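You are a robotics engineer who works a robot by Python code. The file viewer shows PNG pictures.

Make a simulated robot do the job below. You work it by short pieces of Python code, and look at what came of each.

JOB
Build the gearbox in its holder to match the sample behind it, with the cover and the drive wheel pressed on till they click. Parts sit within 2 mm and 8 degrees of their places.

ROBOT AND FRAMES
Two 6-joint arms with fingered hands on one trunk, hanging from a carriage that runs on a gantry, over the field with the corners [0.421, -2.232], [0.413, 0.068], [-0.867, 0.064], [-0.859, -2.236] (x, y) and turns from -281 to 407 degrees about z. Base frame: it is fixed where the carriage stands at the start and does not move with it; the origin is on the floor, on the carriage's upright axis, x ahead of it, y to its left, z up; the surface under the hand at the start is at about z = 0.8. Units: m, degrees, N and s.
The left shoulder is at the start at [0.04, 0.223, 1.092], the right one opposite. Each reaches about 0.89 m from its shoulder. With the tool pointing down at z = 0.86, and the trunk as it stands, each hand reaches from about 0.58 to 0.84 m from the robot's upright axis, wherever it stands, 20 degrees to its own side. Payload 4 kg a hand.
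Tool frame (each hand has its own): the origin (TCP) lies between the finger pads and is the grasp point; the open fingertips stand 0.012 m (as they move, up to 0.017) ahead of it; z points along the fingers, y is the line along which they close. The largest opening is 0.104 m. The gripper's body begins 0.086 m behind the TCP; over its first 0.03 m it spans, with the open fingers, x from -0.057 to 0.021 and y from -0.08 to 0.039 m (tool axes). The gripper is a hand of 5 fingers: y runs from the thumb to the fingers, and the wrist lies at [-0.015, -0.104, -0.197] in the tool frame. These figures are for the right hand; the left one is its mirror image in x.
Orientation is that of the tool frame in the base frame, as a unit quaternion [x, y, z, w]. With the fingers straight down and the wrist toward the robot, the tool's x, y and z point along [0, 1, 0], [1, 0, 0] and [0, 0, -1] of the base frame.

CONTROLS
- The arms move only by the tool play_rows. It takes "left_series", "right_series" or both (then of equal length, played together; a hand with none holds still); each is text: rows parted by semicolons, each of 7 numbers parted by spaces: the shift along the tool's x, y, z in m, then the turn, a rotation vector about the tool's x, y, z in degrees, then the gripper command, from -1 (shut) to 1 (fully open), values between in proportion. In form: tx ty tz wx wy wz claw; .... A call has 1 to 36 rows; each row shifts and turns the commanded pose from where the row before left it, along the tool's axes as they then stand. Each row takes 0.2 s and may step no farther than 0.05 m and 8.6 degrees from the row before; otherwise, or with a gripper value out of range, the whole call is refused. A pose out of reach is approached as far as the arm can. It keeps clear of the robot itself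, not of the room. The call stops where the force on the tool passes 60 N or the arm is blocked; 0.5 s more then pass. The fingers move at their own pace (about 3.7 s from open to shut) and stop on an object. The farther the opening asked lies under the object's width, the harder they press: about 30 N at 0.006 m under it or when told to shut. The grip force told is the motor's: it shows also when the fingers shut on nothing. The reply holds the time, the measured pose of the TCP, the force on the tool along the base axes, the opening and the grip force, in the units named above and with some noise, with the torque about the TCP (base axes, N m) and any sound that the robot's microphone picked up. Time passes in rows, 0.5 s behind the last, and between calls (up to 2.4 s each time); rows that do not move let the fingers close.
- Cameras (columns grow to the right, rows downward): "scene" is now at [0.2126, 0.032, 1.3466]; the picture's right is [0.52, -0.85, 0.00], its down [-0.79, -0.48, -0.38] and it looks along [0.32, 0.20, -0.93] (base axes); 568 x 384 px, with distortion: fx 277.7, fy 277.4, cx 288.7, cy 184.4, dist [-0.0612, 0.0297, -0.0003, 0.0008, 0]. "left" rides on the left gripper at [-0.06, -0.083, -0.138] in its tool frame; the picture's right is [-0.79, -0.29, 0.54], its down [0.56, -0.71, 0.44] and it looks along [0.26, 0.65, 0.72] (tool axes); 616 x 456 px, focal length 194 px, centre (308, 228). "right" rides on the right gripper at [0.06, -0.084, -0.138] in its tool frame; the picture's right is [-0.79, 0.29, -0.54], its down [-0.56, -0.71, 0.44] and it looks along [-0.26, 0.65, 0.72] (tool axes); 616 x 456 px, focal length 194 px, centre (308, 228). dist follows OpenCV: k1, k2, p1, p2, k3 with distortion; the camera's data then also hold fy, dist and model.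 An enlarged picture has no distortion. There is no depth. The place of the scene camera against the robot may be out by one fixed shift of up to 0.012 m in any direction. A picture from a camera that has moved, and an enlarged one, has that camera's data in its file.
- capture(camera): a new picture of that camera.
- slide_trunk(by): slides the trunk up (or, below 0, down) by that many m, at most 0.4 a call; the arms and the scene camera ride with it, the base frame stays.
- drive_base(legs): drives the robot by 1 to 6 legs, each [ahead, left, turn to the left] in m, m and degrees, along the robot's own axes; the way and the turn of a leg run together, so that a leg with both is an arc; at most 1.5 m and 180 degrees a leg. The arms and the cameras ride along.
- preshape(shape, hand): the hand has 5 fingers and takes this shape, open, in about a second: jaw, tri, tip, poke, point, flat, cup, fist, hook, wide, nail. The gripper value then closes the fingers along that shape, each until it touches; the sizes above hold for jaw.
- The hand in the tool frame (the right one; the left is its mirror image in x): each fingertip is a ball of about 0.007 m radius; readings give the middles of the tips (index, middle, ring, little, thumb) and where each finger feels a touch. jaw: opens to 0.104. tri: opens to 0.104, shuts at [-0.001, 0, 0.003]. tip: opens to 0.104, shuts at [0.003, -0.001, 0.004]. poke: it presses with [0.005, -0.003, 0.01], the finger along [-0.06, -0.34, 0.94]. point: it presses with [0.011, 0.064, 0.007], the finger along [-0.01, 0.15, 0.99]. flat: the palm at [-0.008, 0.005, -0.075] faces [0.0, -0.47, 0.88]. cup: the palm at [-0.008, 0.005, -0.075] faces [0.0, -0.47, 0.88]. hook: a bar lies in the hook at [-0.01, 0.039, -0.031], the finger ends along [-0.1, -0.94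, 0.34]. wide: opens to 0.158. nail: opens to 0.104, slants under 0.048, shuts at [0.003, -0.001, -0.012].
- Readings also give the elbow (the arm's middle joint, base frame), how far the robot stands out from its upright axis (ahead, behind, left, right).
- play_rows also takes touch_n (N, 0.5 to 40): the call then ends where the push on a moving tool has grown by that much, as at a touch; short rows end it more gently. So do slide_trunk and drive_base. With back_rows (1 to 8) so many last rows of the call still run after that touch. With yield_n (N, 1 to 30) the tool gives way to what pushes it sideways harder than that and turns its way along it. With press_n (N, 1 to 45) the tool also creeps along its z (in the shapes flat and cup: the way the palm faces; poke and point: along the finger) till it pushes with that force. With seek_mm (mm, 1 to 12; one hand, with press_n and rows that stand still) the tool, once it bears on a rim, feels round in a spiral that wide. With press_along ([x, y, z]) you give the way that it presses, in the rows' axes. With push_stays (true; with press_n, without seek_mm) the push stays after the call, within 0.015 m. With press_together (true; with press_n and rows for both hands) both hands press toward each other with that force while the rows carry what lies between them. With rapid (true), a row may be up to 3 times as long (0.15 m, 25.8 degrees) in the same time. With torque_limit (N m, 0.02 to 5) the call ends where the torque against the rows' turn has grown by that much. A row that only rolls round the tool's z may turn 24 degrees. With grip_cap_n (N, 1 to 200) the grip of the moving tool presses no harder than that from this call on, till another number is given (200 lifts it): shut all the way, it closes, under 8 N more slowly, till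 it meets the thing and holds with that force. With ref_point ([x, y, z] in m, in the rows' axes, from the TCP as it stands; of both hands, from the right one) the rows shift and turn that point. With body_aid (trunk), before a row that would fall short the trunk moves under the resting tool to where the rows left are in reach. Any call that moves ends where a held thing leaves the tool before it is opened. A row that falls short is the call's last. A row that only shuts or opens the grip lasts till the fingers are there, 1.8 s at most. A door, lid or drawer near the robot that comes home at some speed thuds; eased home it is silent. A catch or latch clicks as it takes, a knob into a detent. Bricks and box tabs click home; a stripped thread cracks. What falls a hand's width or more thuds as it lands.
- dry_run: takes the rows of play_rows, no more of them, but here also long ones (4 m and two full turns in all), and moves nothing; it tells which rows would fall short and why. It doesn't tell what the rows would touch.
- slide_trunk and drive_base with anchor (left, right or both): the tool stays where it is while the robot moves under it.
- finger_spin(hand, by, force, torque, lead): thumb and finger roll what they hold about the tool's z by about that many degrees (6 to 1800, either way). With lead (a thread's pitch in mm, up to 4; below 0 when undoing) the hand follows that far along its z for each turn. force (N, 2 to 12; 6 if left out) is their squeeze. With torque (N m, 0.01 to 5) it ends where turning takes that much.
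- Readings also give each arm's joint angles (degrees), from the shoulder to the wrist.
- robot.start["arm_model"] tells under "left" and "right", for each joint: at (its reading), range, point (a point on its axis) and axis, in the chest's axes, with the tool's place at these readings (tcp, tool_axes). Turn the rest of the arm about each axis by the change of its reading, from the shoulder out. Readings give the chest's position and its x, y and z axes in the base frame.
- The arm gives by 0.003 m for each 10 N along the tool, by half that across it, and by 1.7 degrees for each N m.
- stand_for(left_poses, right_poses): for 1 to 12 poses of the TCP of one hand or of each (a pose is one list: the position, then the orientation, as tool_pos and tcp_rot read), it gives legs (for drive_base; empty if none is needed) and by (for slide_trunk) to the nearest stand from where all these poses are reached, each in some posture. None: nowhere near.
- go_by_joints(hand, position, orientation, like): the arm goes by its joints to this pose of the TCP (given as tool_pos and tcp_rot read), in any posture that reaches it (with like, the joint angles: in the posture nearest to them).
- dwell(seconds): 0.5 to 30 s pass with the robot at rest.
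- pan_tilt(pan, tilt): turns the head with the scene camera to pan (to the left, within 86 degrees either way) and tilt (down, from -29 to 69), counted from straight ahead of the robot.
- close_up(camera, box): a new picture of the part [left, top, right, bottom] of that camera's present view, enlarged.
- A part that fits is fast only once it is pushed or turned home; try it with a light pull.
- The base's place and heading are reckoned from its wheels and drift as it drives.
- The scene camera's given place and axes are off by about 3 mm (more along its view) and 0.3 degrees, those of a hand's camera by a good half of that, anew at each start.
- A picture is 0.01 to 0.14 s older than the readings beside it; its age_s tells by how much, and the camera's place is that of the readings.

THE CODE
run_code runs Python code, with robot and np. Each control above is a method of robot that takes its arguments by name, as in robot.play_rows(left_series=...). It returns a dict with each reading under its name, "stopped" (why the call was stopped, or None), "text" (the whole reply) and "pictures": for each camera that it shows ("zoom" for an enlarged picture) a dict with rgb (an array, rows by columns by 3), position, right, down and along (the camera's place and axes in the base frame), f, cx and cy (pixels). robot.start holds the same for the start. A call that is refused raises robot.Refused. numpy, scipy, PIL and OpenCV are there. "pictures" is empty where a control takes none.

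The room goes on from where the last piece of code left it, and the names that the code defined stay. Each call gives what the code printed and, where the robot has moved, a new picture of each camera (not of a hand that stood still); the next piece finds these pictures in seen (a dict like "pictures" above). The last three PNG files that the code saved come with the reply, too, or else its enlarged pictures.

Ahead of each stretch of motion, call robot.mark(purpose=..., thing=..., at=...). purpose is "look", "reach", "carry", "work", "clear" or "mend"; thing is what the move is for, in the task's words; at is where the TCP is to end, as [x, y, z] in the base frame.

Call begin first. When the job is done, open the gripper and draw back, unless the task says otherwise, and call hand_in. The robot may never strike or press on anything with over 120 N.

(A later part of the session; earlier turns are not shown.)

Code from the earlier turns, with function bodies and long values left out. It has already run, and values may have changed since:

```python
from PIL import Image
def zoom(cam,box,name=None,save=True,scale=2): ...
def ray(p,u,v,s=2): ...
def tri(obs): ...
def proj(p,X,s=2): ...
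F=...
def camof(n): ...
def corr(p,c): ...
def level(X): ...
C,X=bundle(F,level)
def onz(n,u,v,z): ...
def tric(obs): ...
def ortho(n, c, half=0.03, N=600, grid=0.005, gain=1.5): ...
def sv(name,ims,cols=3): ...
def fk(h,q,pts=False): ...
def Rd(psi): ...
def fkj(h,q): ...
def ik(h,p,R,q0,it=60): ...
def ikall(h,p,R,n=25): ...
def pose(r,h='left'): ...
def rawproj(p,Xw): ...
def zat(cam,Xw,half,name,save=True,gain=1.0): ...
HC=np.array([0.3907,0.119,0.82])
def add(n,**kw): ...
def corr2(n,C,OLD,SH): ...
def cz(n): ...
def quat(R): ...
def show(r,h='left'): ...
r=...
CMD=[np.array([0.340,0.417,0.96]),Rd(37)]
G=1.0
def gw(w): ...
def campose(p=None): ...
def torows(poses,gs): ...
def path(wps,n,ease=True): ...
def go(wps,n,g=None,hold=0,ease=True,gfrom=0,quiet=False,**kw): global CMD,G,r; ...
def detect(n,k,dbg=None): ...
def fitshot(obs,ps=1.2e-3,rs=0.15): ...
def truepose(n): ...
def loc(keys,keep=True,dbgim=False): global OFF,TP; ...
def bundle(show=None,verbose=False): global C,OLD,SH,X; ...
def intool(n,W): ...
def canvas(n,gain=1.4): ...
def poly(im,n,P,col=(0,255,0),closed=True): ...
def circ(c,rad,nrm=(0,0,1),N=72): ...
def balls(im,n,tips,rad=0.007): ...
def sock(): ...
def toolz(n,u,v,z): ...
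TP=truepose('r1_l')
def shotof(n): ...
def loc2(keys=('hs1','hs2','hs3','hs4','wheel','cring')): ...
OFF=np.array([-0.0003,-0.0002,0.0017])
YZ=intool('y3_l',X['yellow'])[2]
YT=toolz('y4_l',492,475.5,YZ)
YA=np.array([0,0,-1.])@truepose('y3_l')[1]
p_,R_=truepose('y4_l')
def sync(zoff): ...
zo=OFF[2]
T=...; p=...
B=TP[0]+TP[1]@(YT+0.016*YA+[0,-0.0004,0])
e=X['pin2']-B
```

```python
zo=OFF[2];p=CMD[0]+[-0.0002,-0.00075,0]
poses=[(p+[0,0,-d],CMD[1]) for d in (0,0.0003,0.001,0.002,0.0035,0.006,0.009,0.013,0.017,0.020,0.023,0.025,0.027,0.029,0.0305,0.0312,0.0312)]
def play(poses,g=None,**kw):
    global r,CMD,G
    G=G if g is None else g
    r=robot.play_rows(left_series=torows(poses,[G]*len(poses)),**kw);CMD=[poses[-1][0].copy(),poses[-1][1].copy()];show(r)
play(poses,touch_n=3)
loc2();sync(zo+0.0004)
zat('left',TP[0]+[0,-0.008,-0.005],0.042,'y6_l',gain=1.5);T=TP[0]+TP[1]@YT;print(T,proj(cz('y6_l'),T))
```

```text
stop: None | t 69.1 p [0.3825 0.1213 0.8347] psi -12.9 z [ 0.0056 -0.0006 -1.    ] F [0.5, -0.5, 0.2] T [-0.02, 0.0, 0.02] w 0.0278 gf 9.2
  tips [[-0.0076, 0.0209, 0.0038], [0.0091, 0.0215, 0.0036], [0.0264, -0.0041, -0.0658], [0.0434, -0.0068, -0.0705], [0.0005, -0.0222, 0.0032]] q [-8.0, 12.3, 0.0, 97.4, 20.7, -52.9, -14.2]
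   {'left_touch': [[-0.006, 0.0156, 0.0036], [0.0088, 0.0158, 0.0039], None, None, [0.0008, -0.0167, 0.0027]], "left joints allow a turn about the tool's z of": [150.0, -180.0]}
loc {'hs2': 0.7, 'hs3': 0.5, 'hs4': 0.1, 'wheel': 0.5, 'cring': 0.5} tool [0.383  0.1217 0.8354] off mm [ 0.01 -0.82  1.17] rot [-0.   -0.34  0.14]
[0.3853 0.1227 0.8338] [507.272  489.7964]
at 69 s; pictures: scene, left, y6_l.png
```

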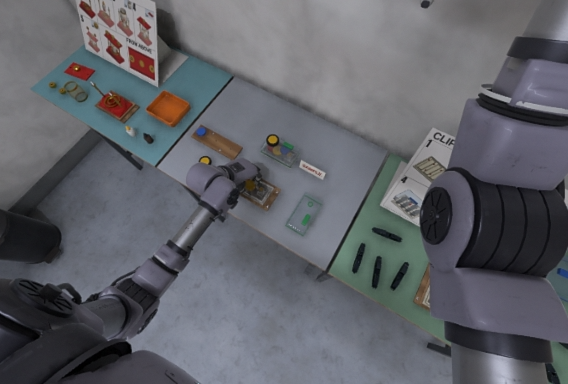

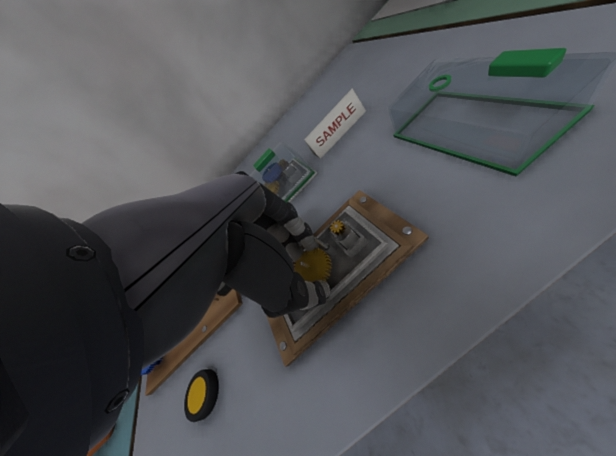

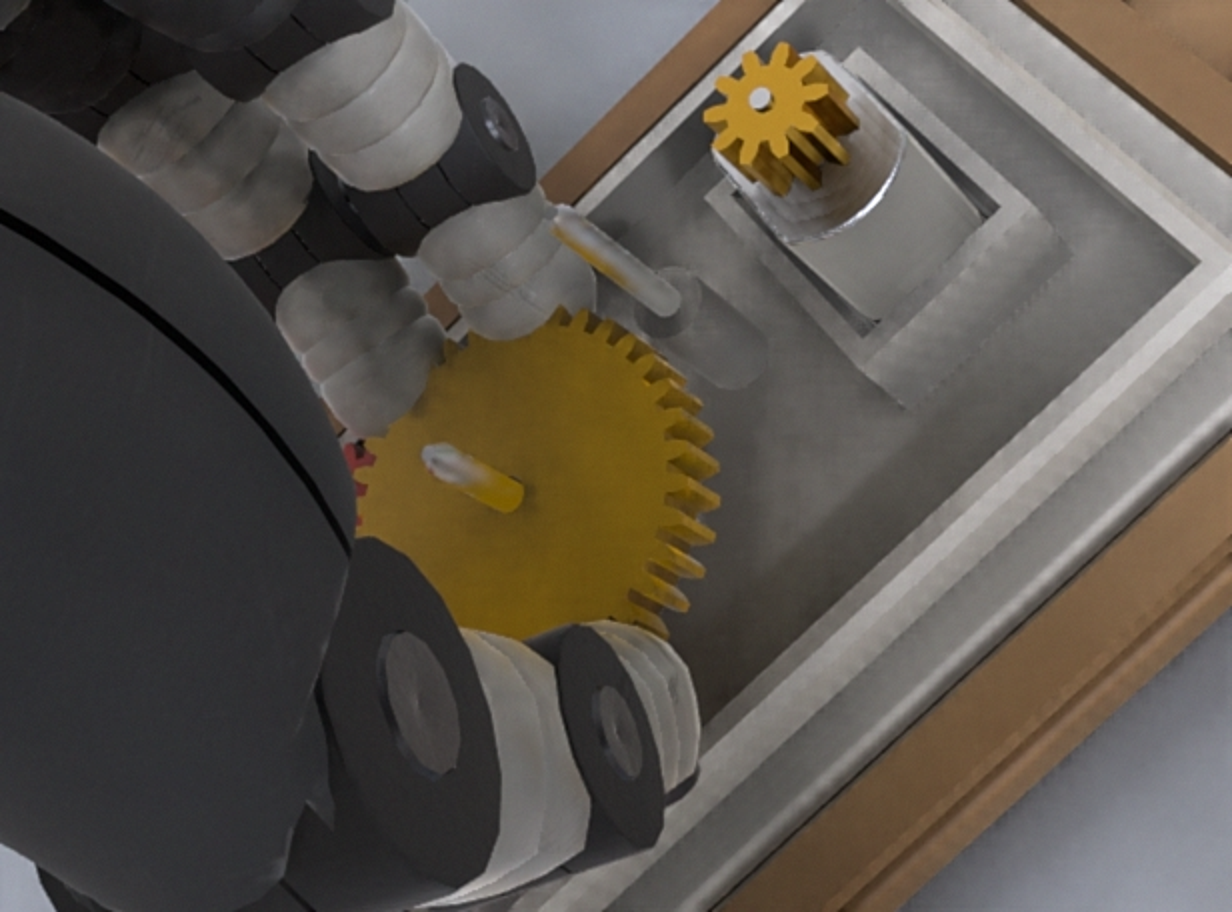

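```python
robot.mark(purpose='clear',thing='yellow gear',at=[0.383,0.122,0.885])
go([],3,g=gw(0.044),quiet=True)
PSI=4
Pg=X['blue']+[0,0,-0.0024]-Rd(PSI)@[0.0014,0.0016,0.0035];print(Pg)
robot.mark(purpose='reach',thing='blue gear',at=Pg.tolist())
OFF=np.array([-0.0015,-0.001,0.0018]);p=CMD[0]
go([(p+[0,0,0.04],None),([0.397,0.15,0.894],-11),(Pg-OFF+[-0.008,-0.025,0.05],PSI),(Pg-OFF+[0,0,0.016],PSI)],18,hold=1)
loc(['hs1','hs2','rs1','rs2','wheel','blue'])
zat('left',X['blue'],0.036,'b2_l',gain=1.3);print(proj(cz('b2_l'),X['blue']))
zat('scene',HC,0.04,'h5_s',gain=1.3);zat('right',HC,0.04,'h5_r')
```

```text
[0.4663 0.3909 0.8267]
stop: None | t 75.2 p [0.4665 0.3922 0.8424] psi 4.1 z [ 0.0041  0.0044 -1.    ] F [0.5, -0.6, 0.8] T [0.0, -0.01, -0.02] w 0.0435 gf 0.1
  tips [[-0.0083, 0.0296, 0.0041], [0.0096, 0.0289, 0.0041], [0.0256, -0.0077, -0.0547], [0.0421, -0.0102, -0.0625], [-0.0003, -0.03, 0.0025]] q [21.1, 33.8, 0.0, 48.8, 48.5, -41.4, -27.0]
   {"left joints allow a turn about the tool's z of": [10.0, -90.0]}
  cmd [0.4678 0.3919 0.8409] cam [0.4675 0.3906 0.8429] diff mm [-0.29 -1.32  2.07] rot [ 0.3  -0.29  0.12] chest z 1.4106
loc {'rs1': 0.5, 'rs2': 0.3, 'wheel': 0.5, 'blue': 0.5} tool [0.4661 0.3913 0.8434] off mm [-1.63 -0.62  2.55] rot [ 0.37 -0.21  0.13]
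[608.8607 424.7676]
at 75 s; pictures: scene, left, b2_l.png, h5_s.png, h5_r.png
```

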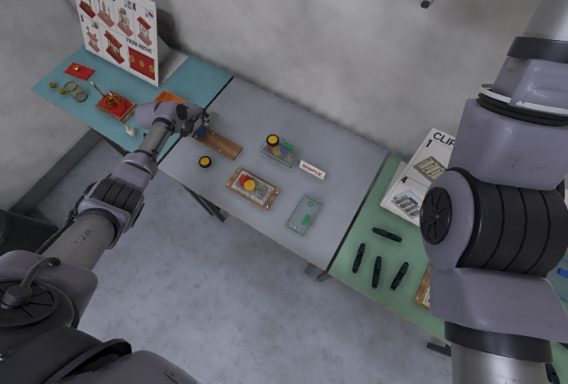

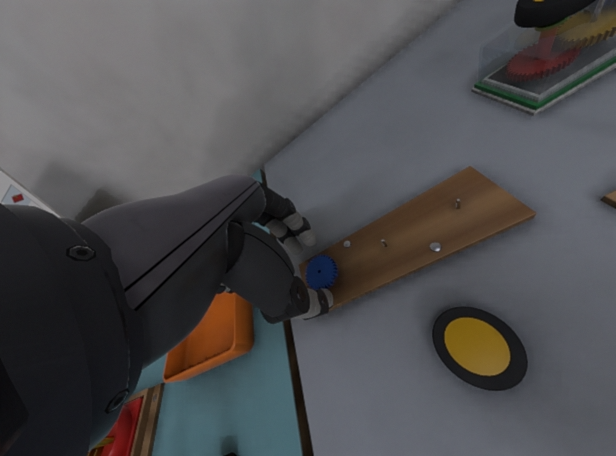

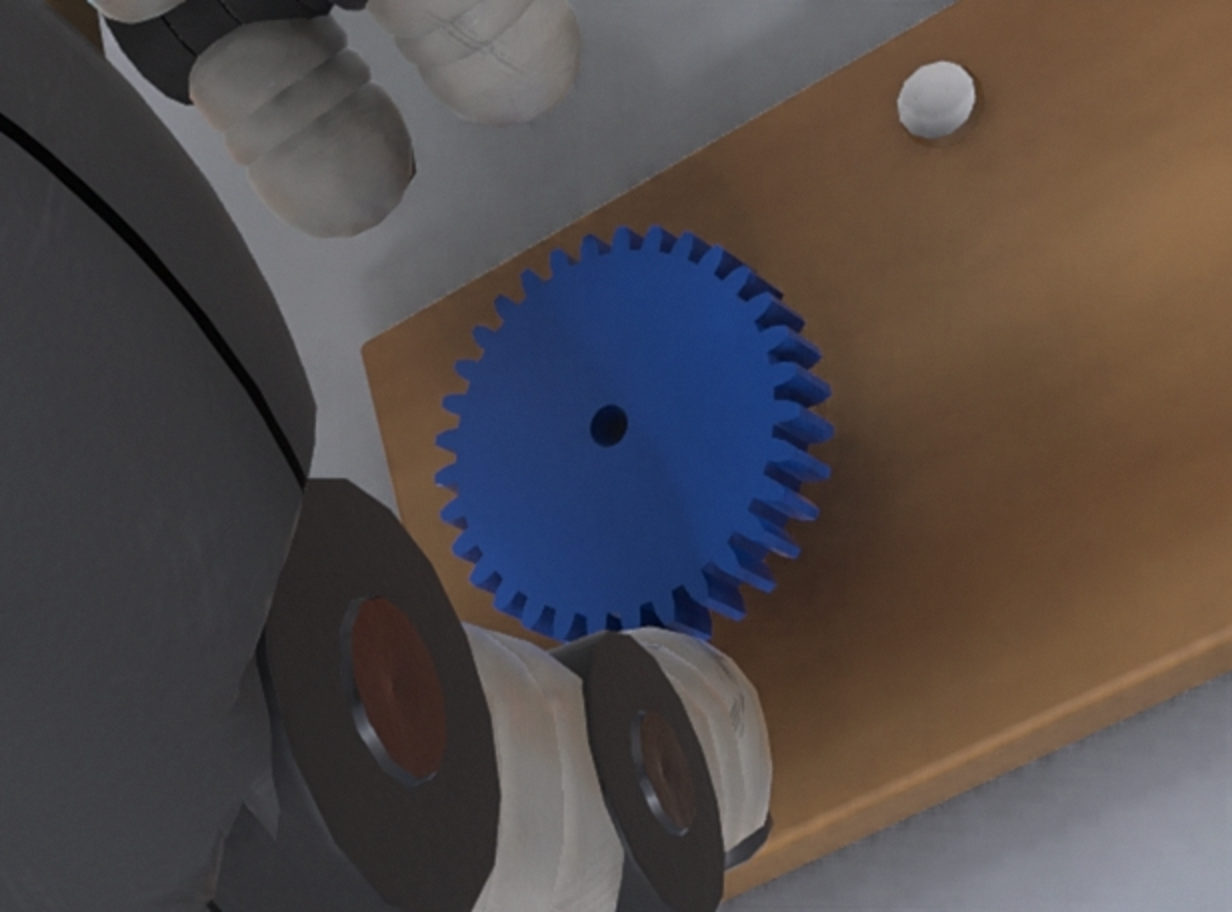

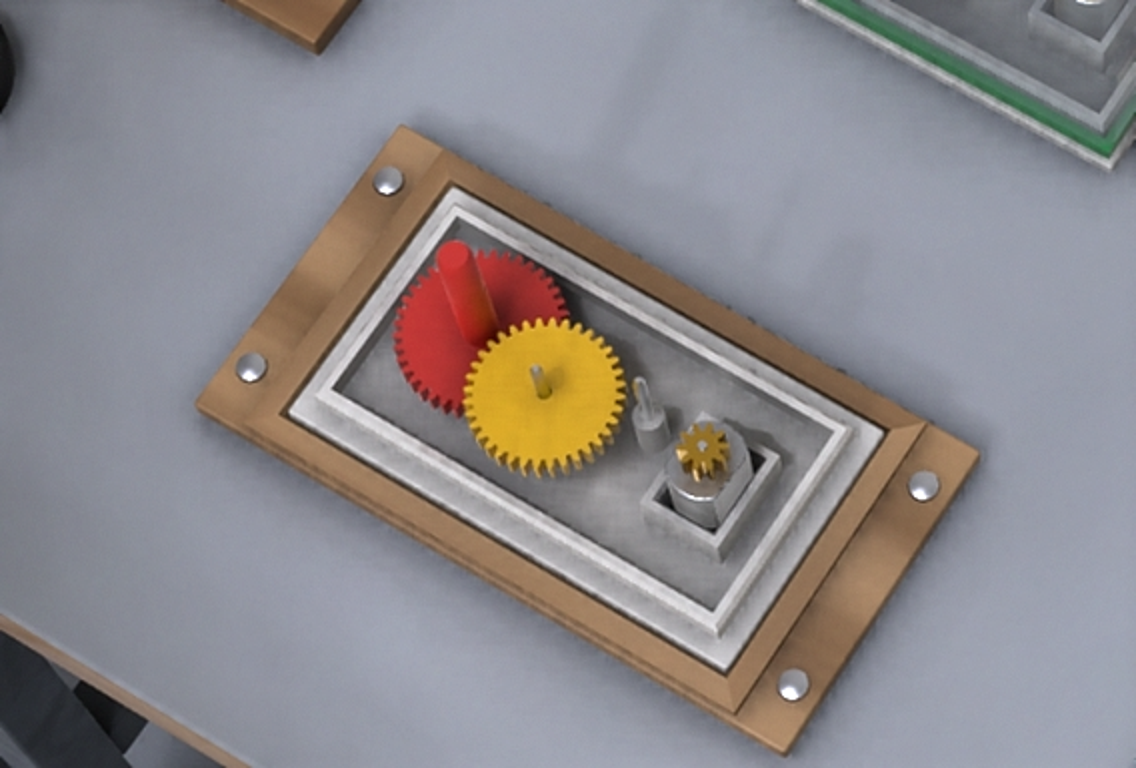

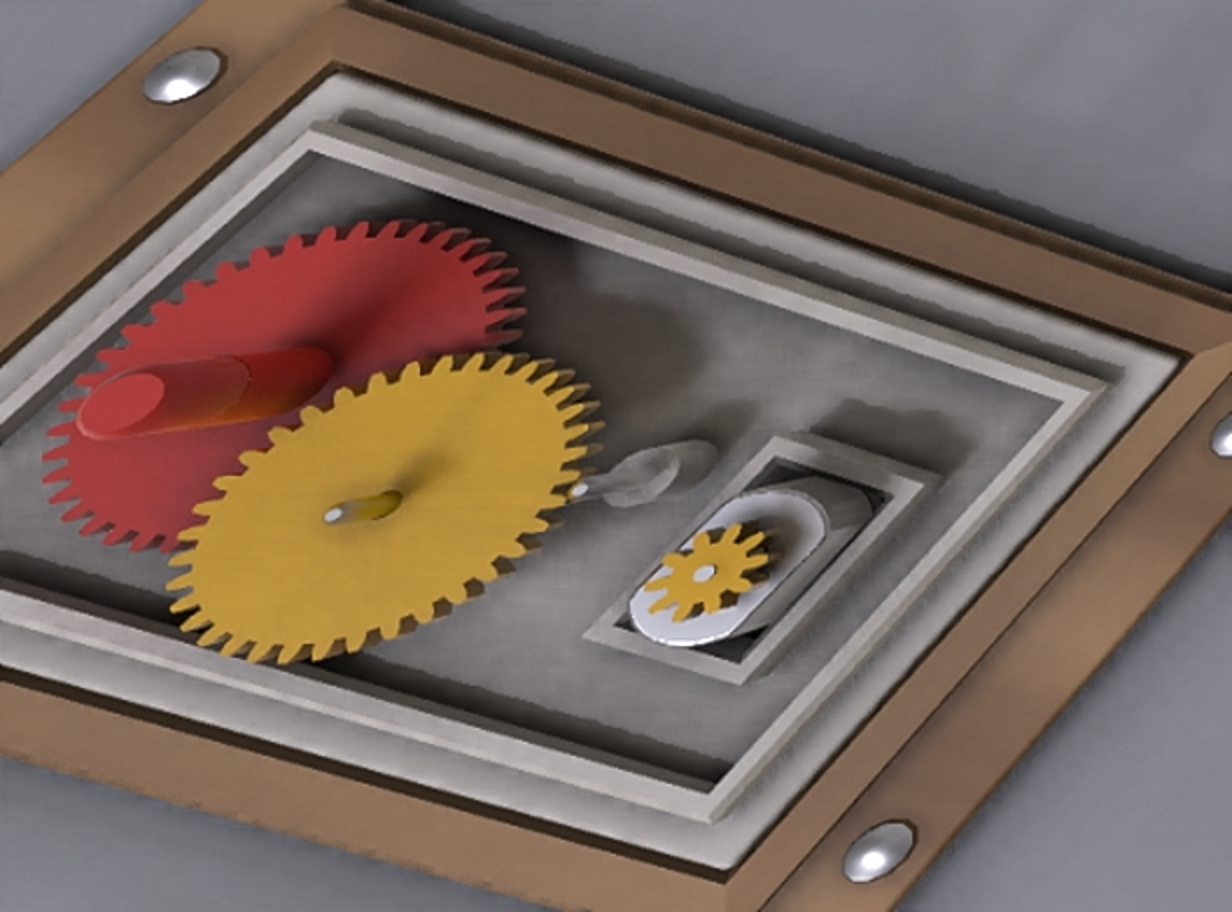

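```python
add('h5_r',hs1=(184,74),hs4=(879,850));add('h5_s',hs1=(388,180),hs2=(251,367),hs3=(924,486),hs4=(793,685))
for k in ('pin2','pin3','wi1','wi3','wi4','motin'): F[k]=[o for o in F[k] if o[0] not in ('h4_r','y4_l','y4_r','y4_s','r7_l')]
bundle(['blue','pin1','pin2','pin3','motin','wi1','wi2','wi3','wi4','cring'])
def shift(n,**kw):
    d=np.array([onz(n,*uv,X[k][2])-X[k] for k,uv in kw.items()]);print(n,dict(zip(kw,np.round(d[:,:2]*1000,2).tolist())));return d.mean(0)
shift('h5_r',pin2=(333,514.5),pin3=(580,490),motin=(705,572),wi1=(309,151),wi3=(705,796),wi4=(1063,400))
shift('h5_s',motin=(702,445.5),pin2=(537,368),pin3=(641,380))
go([(Pg-OFF,None)],4,quiet=True)
go([],4,g=-1,grip_cap_n=9)
loc(['hs1','hs2','rs1','rs2','wheel'])
zat('left',X['blue'],0.033,'b3_l',gain=1.3);print(proj(cz('b3_l'),X['blue']),intool('b3_l',X['blue']))
```

```text
scene [-6.1474 -1.2722 -1.526 ] [ 0.1327  0.2251 -0.0088]
left [ 1.0463 -0.2155 -2.9839] [-0.2069 -0.0018  0.021 ]
right [ 0.5217  0.3282 -0.033 ] [-0.042   0.1111  0.042 ]
old [-0.0004 -0.0002 -0.0003] cost 95.90928050410915
blue [0.4678 0.3922 0.8257] [0.5, 0.5, 0.7, 0.2, 1.0, 0.4, 0.4, 0.5, 0.2, 0.8]
pin1 [0.3918 0.1479 0.8475] [0.4, 1.2, 0.9, 0.7, 0.7, 0.8]
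pin2 [0.384  0.1231 0.8475] [0.9, 1.4, 0.8, 0.7, 1.1, 0.7, 0.6, 0.3, 1.1]
pin3 [0.3938 0.1013 0.8475] [0.5, 1.1, 1.9, 0.6, 1.1, 0.5, 0.9, 1.3, 0.6]
motin [0.3889 0.081  0.8437] [0.4, 0.4, 0.4, 0.3]
wi1 [0.4153 0.1725 0.8175] [1.4, 0.8, 1.9, 0.5, 0.8, 0.5]
wi2 [0.3626 0.1721 0.8175] [1.8, 0.8, 1.4, 1.4]
wi3 [0.3628 0.0634 0.8175] [1.7, 0.7, 0.2, 0.3, 0.8, 0.6, 1.0, 1.6, 0.7]
wi4 [0.4157 0.0637 0.8175] [1.0, 2.9, 0.3, 2.1, 2.2, 0.3, 1.5, 1.3, 1.8]
cring [ 0.4276 -0.0785  0.8403] [0.5, 1.7, 0.2, 0.9, 1.1, 0.5]
h5_r {'pin2': [0.24, -0.38], 'pin3': [0.27, -0.43], 'motin': [0.43, -0.41], 'wi1': [-0.03, -0.63], 'wi3': [-0.08, -0.22], 'wi4': [0.35, -0.15]}
h5_s {'motin': [0.57, -0.34], 'pin2': [0.65, -0.47], 'pin3': [0.83, -0.8]}
stop: None | t 78.5 p [0.4662 0.3909 0.8261] psi 4.1 z [ 0.0069  0.0045 -1.    ] F [0.5, -0.2, 0.2] T [-0.02, 0.02, -0.04] w 0.023 gf 9.5
  tips [[-0.0073, 0.0181, 0.0032], [0.0101, 0.0178, 0.0038], [0.0265, -0.0056, -0.0655], [0.0438, -0.0082, -0.0698], [-0.0007, -0.0198, 0.003]] q [24.0, 32.5, 0.0, 42.4, 50.3, -38.9, -32.0]
   {'left_mean force': [0.81, 0.21, 0.08], 'left_touch': [[-0.0047, 0.0139, 0.0042], [0.0078, 0.0141, 0.0046], None, None, [0.0, -0.0152, 0.0031]], 'right_mean force': [0.02, -0.07, 0.19], "left joints allow a turn about the tool's z of": [0.0, -80.0]}
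  cmd [0.4679 0.3915 0.8241] cam [0.4676 0.39   0.8254] diff mm [-0.3  -1.5   1.25] rot [ 0.36 -0.34  0.12] chest z 1.4106
loc {'rs1': 0.3, 'rs2': 0.0, 'wheel': 0.3} tool [0.4664 0.3898 0.8265] off mm [-1.47 -1.71  2.34] rot [ 0.35 -0.31  0.17]
[599.4318 433.0512] [0.0023 0.0016 0.0008]
at 79 s; pictures: scene, left, b3_l.png
```

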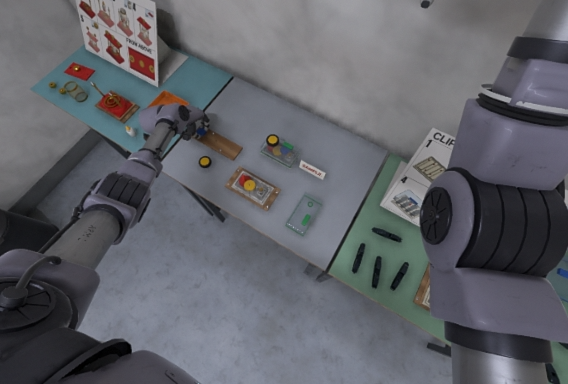

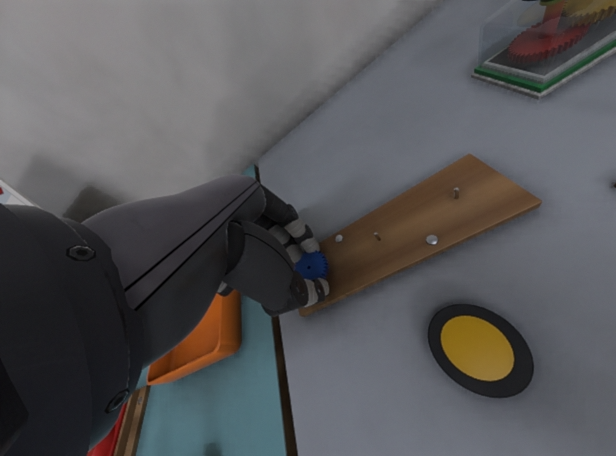

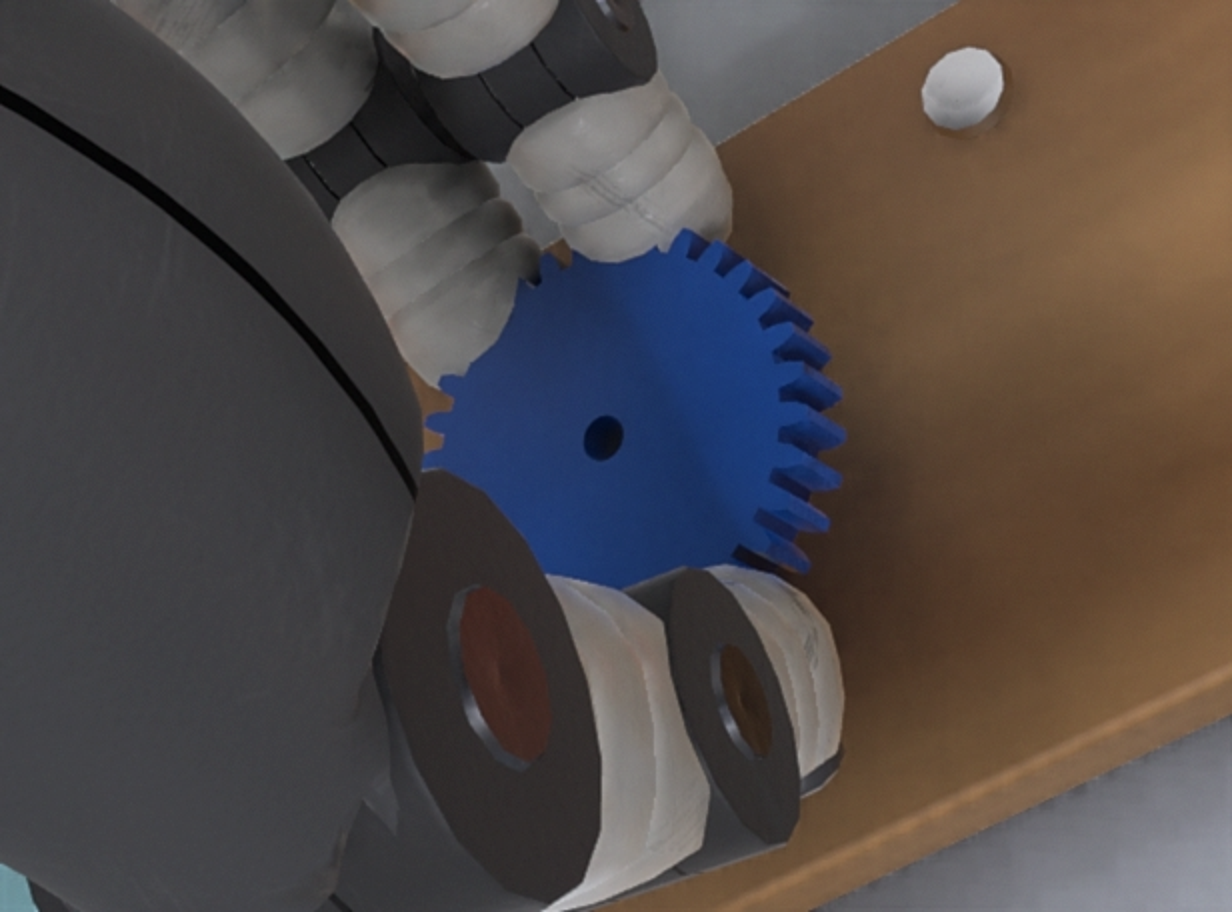

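```python
BZ=intool('b3_l',X['blue'])[2];BT=toolz('b3_l',603,438,BZ);BA=np.array([0,0,-1.])@TP[1];print(BT,BA)
BS=np.array([0.0004,-0.00045,0])
Pt=X['pin3']+BS+[0,0,0.003]-Rd(PSI)@(BT+[0,0,0.018]);OFF=np.array([-0.0005,-0.0007,0.0005])
robot.mark(purpose='carry',thing='blue gear',at=[Pt[0],Pt[1],0.845])
p=CMD[0]
go([(p+[0,0,0.012],None),(p+[0,0,0.028],None),([0.455,0.34,0.888],None),([0.399,0.125,0.901],None),(Pt-OFF+[0,0,0.014],None),(Pt-OFF,None)],21,hold=3)
loc(['hs1','hs2','hs3','hs4','wheel','cring'])
zat('left',TP[0]+[0,-0.004,-0.008],0.042,'b4_l',gain=1.4)
print(proj(cz('b4_l'),TP[0]+TP[1]@BT),[proj(cz('b4_l'),X[k]+BS) for k in ('motin','wi3','wi4')])
print((X['pin3']+BS-TP[0]-TP[1]@(BT+0.018*BA))*1000)
```

```text
[0.0022 0.001  0.0008] [-0.0057 -0.0059  1.    ]
stop: None | t 83.4 p [0.3936 0.098  0.8693] psi 4.1 z [ 0.0085  0.0003 -1.    ] F [-0.6, -0.8, -0.2] T [-0.02, -0.02, 0.01] w 0.0225 gf 9.0
  tips [[-0.0073, 0.0181, 0.0032], [0.0101, 0.0178, 0.0038], [0.0276, -0.0051, -0.0661], [0.043, -0.0078, -0.0708], [0.0, -0.0209, 0.0026]] q [-7.3, 2.9, 0.0, 102.1, -0.6, -57.4, 5.7]
   {'left_mean force': [0.05, -0.2, -0.2], 'left_touch': [[-0.005, 0.0142, 0.0035], [0.0079, 0.0142, 0.0038], None, None, [-0.0001, -0.015, 0.0033]], 'right_mean force': [-0.07, 0.0, 0.16], "left joints allow a turn about the tool's z of": [130.0, -140.0]}
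  cmd [0.3938 0.0993 0.8689] cam [0.3935 0.0975 0.8688] diff mm [-0.29 -1.72 -0.03] rot [ 0.07 -0.48  0.24] chest z 1.4106
loc {'hs2': 0.4, 'hs3': 0.6, 'hs4': 0.0, 'wheel': 0.4, 'cring': 0.4} tool [0.3938 0.0973 0.8697] off mm [ 0.05 -1.98  0.83] rot [ 0.1  -0.5   0.21]
[509.236  451.2509] [array([819.1878, 489.0491]), array([1182.7176,  724.7387]), array([968.1763, 278.4058])]
[-0.6034  1.3537 -3.342 ]
at 83 s; pictures: scene, left, b4_l.png
```

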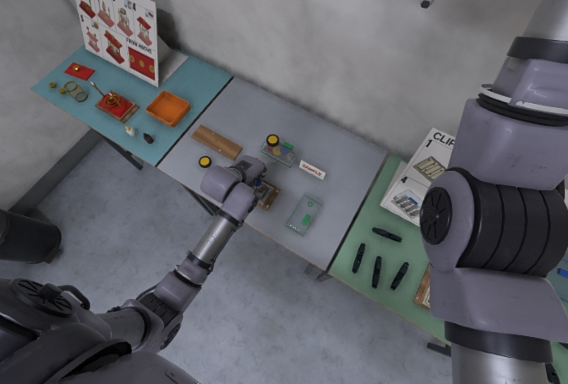

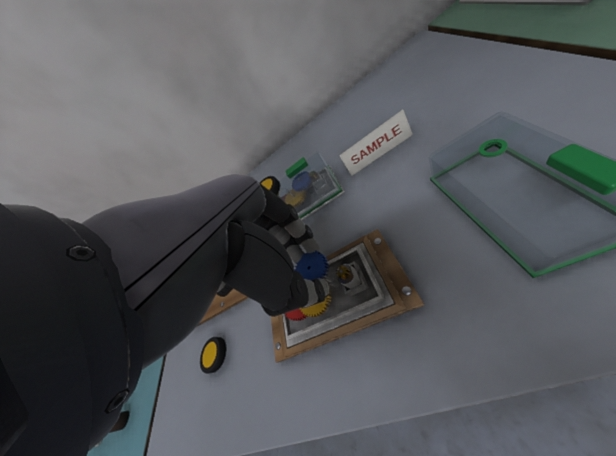

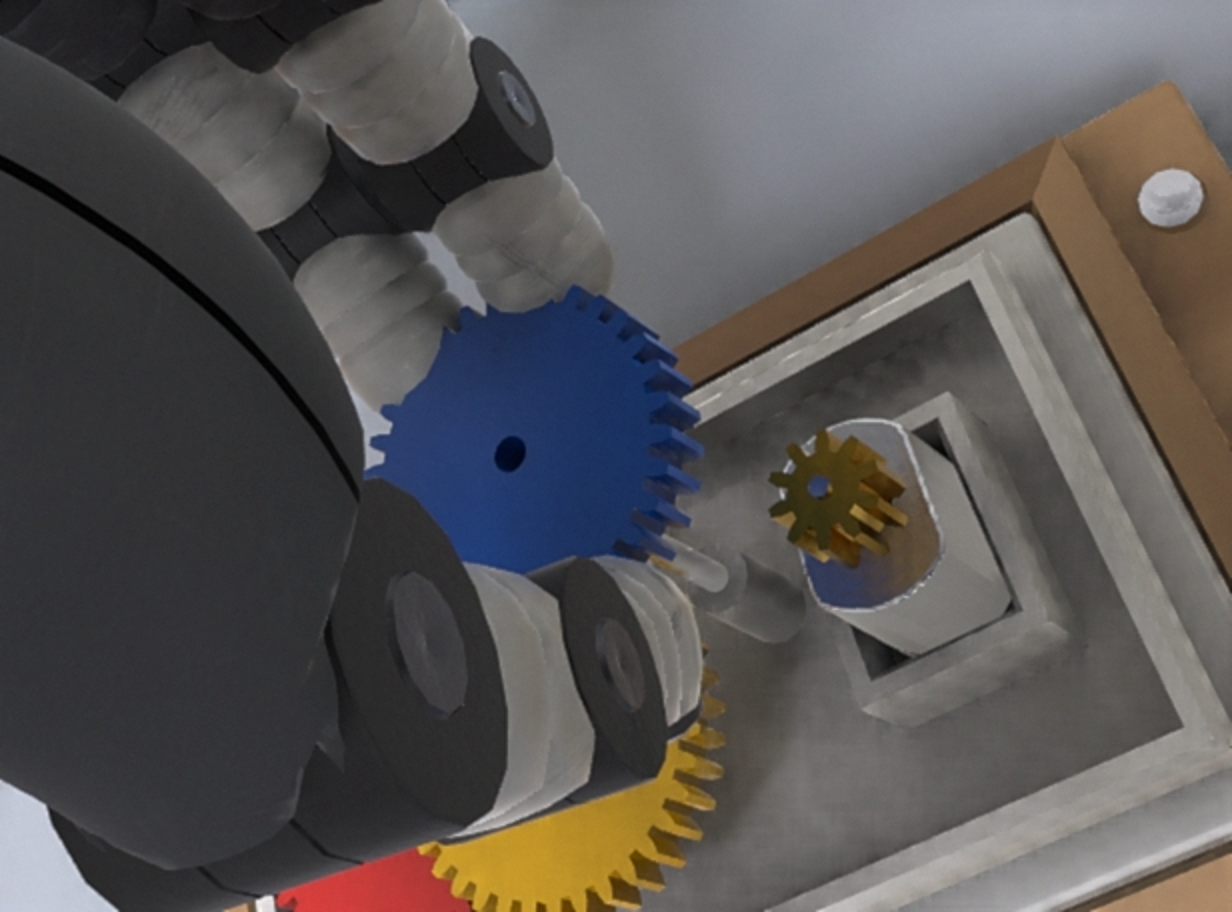

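```python
BT=toolz('b4_l',510,453.5,BZ);BS=np.array([0.0006,-0.00045,0]);BM=BT+0.018*BA+[0,0.0004,0]
go([(CMD[0]+[-0.00055,0.0011,-0.0022],None)],2,hold=1,quiet=True)
loc2();e=X['pin3']+BS-TP[0]-TP[1]@BM;print(e*1000);zo=OFF[2]
if np.hypot(*e[:2])<0.0011:
    p=CMD[0]+[e[0]*.8,e[1]*.8,0];D=-e[2]+0.0222
    poses=[(p+[-0.02*d,0,-d],CMD[1]) for d in (0.0003,0.001,0.002,0.0035,0.006,0.009,0.012,0.0145,0.0165,0.018,0.0195,0.021,D-0.001,D,D)]
    play(poses,touch_n=3)
    loc2();sync(zo+0.0004)
zat('left',TP[0]+[0,-0.004,-0.005],0.042,'b5_l',gain=1.5);T=TP[0]+TP[1]@BT;print(T,proj(cz('b5_l'),T))
```

```text
loc {'hs2': 0.4, 'hs3': 0.7, 'hs4': 0.2, 'wheel': 0.4, 'cring': 0.4} tool [0.3929 0.0991 0.8673] off mm [-0.31 -1.27  0.6 ] rot [ 0.12 -0.47  0.21]
[ 0.3621 -0.4781 -0.9095]
stop: None | t 87.4 p [0.3937 0.0993 0.8442] psi 4.1 z [ 0.0085  0.0003 -1.    ] F [0.5, 0.1, 0.4] T [0.01, 0.02, -0.01] w 0.0214 gf 9.6
  tips [[-0.0073, 0.0181, 0.0032], [0.0101, 0.0178, 0.0038], [0.0265, -0.0039, -0.066], [0.0423, -0.0073, -0.0701], [0.0, -0.0209, 0.0026]] q [-7.2, 3.0, 0.0, 97.2, -0.6, -52.7, 5.7]
   {'left_touch': [[-0.0044, 0.0139, 0.0043], [0.0081, 0.0146, 0.004], None, None, [0.0003, -0.0149, 0.0039]], "left joints allow a turn about the tool's z of": [170.0, -160.0]}
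loc {'hs2': 0.4, 'hs3': 0.5, 'hs4': 0.2, 'wheel': 0.3, 'cring': 0.6} tool [0.3937 0.0989 0.8448] off mm [ 0.68 -1.05  1.21] rot [ 0.11 -0.57  0.21]
[0.3944 0.1012 0.844 ] [525.6398 463.1409]
at 87 s; pictures: scene, left, b5_l.png
```

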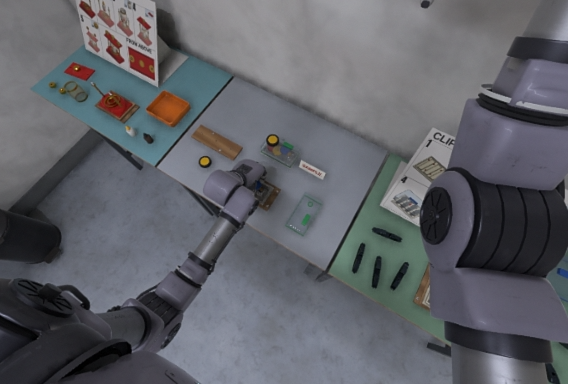

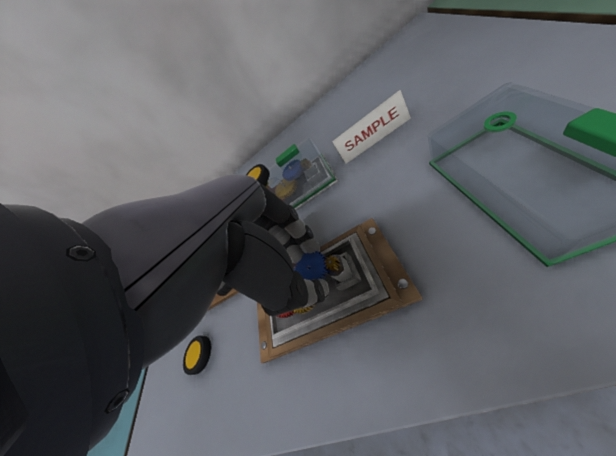

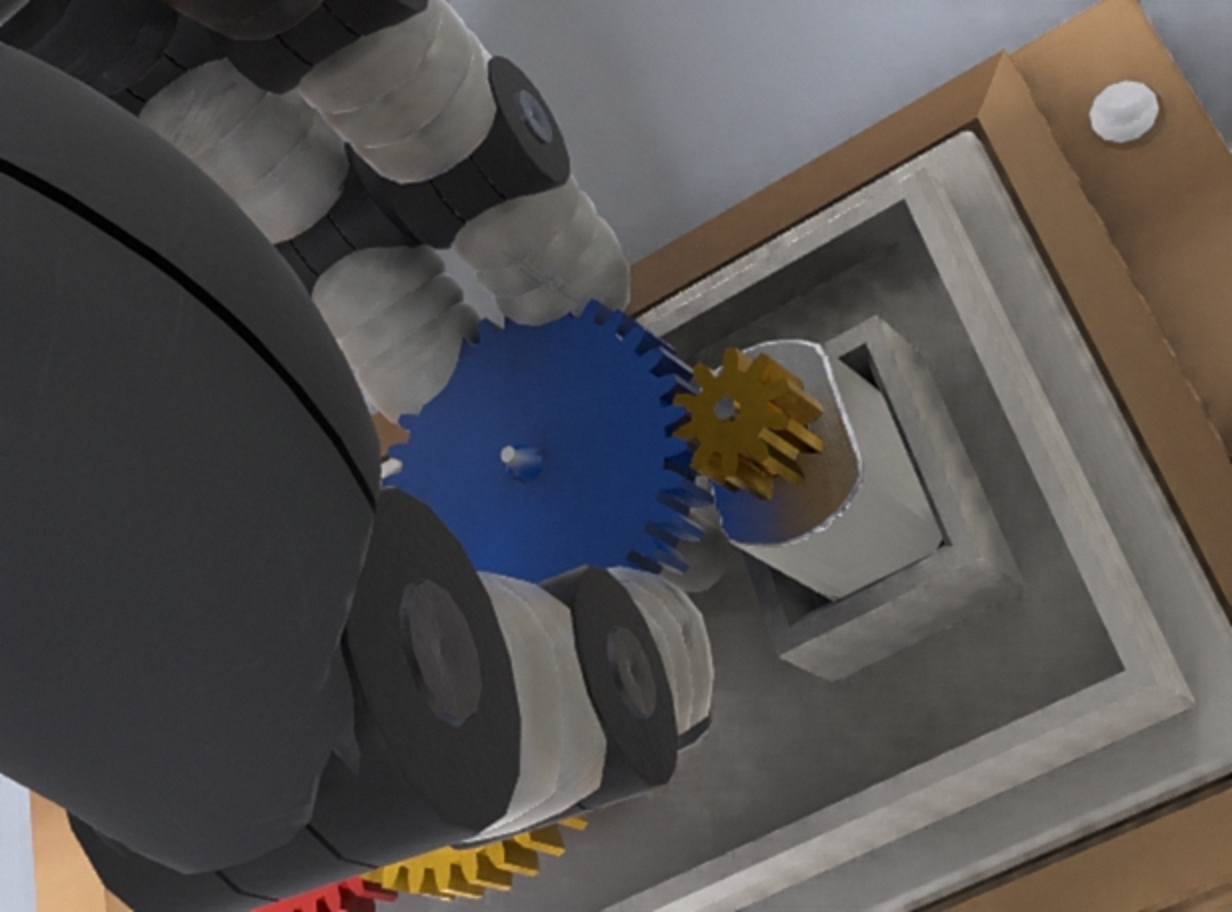

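```python
CC=np.mean([X['cc%d'%i] for i in (1,2,3,4)],0);d=X['cc3']+X['cc4']-X['cc1']-X['cc2'];CY=np.degrees(np.arctan2(d[1],d[0]));print(CC,CY,[X['cc%d'%i] for i in (1,2,3,4)])
PSI=-90+CY
Pg=np.array([CC[0],CC[1],0.8285])-Rd(PSI)@[0.0005,0.0005,0.0035];print(Pg)
OFF=np.array([0,-0.001,0.001]);p=CMD[0]
W=[(p+[0,0,0.028],None),([0.396,0.04,0.888],-25),(Pg-OFF+[0,0.008,0.05],-84),(Pg-OFF+[0,0,0.028],PSI)]
print(robot.dry_run(left_series=torows(path(W+[(Pg-OFF,PSI)],26),[0.5]*26))['text'])
```

```text
[ 0.3978 -0.0754  0.8041] -0.2571769391245717 [array([ 0.337 , -0.0419,  0.8041]), array([ 0.3364, -0.1083,  0.8041]), array([ 0.4591, -0.0425,  0.8041]), array([ 0.4586, -0.1088,  0.8041])]
[ 0.3973 -0.0749  0.832 ]
every row is in reach
left fingertips at the last pose, as now bent (base frame): [[0.391, -0.093, 0.827], [0.408, -0.093, 0.827], [0.424, -0.071, 0.898], [0.44, -0.068, 0.903], [0.398, -0.054, 0.828]]
at 87 s; pictures: scene
```

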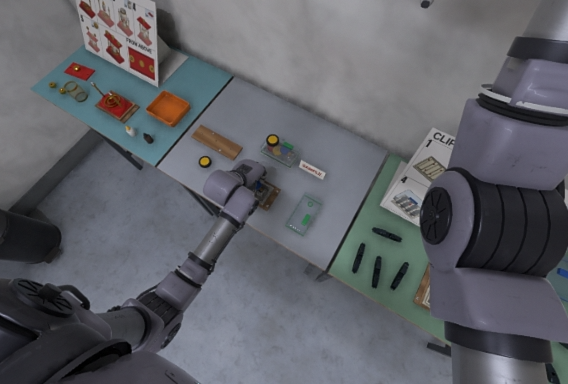

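```python
robot.mark(purpose='clear',thing='blue gear',at=[0.394,0.099,0.875])
go([],2,g=gw(0.078),quiet=True)
robot.mark(purpose='reach',thing='cover',at=Pg.tolist())
go(W,24,hold=1)
loc(['hs1','hs2','hs3','hs4','cring'],keep=False)
zat('left',CC+[0,0,0.02],0.085,'c3_l',gain=1.4);print([proj(cz('c3_l'),X[k]) for k in ('cc1','cc2','cc3','cc4','cring')])
zat('scene',HC,0.04,'h6_s',gain=1.3);zat('right',HC,0.04,'h6_r')
```

```text
stop: None | t 94.6 p [ 0.3962 -0.0747  0.8591] psi -89.8 z [ 0.004  0.002 -1.   ] F [-0.1, -0.2, 0.4] T [-0.03, -0.02, 0.01] w 0.078 gf 0.1
  tips [[-0.0101, 0.0459, 0.004], [0.0099, 0.0454, 0.0034], [0.0255, -0.007, -0.0556], [0.0425, -0.009, -0.0623], [-0.0002, -0.0469, 0.0026]] q [13.0, -6.7, 0.0, 84.3, 30.5, -95.1, -85.0]
   {"left joints allow a turn about the tool's z of": [90.0, -40.0]}
  cmd [ 0.3973 -0.0739  0.859 ] cam [ 0.3981 -0.075   0.8603] diff mm [ 0.82 -1.07  1.33] rot [ 0.01 -0.23  0.55] chest z 1.4106
loc {'hs3': 0.2, 'hs4': 0.2} tool [ 0.399  -0.0738  0.8598] off mm [1.7  0.13 0.79] rot [ 0.06 -0.26  0.59]
[array([1034.4028,  467.6559]), array([839.2222, 184.286 ]), array([463.4123, 763.4796]), array([390.5297, 467.2897]), array([433.674 , 483.8826])]
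at 95 s; pictures: scene, left, c3_l.png, h6_s.png, h6_r.png
```

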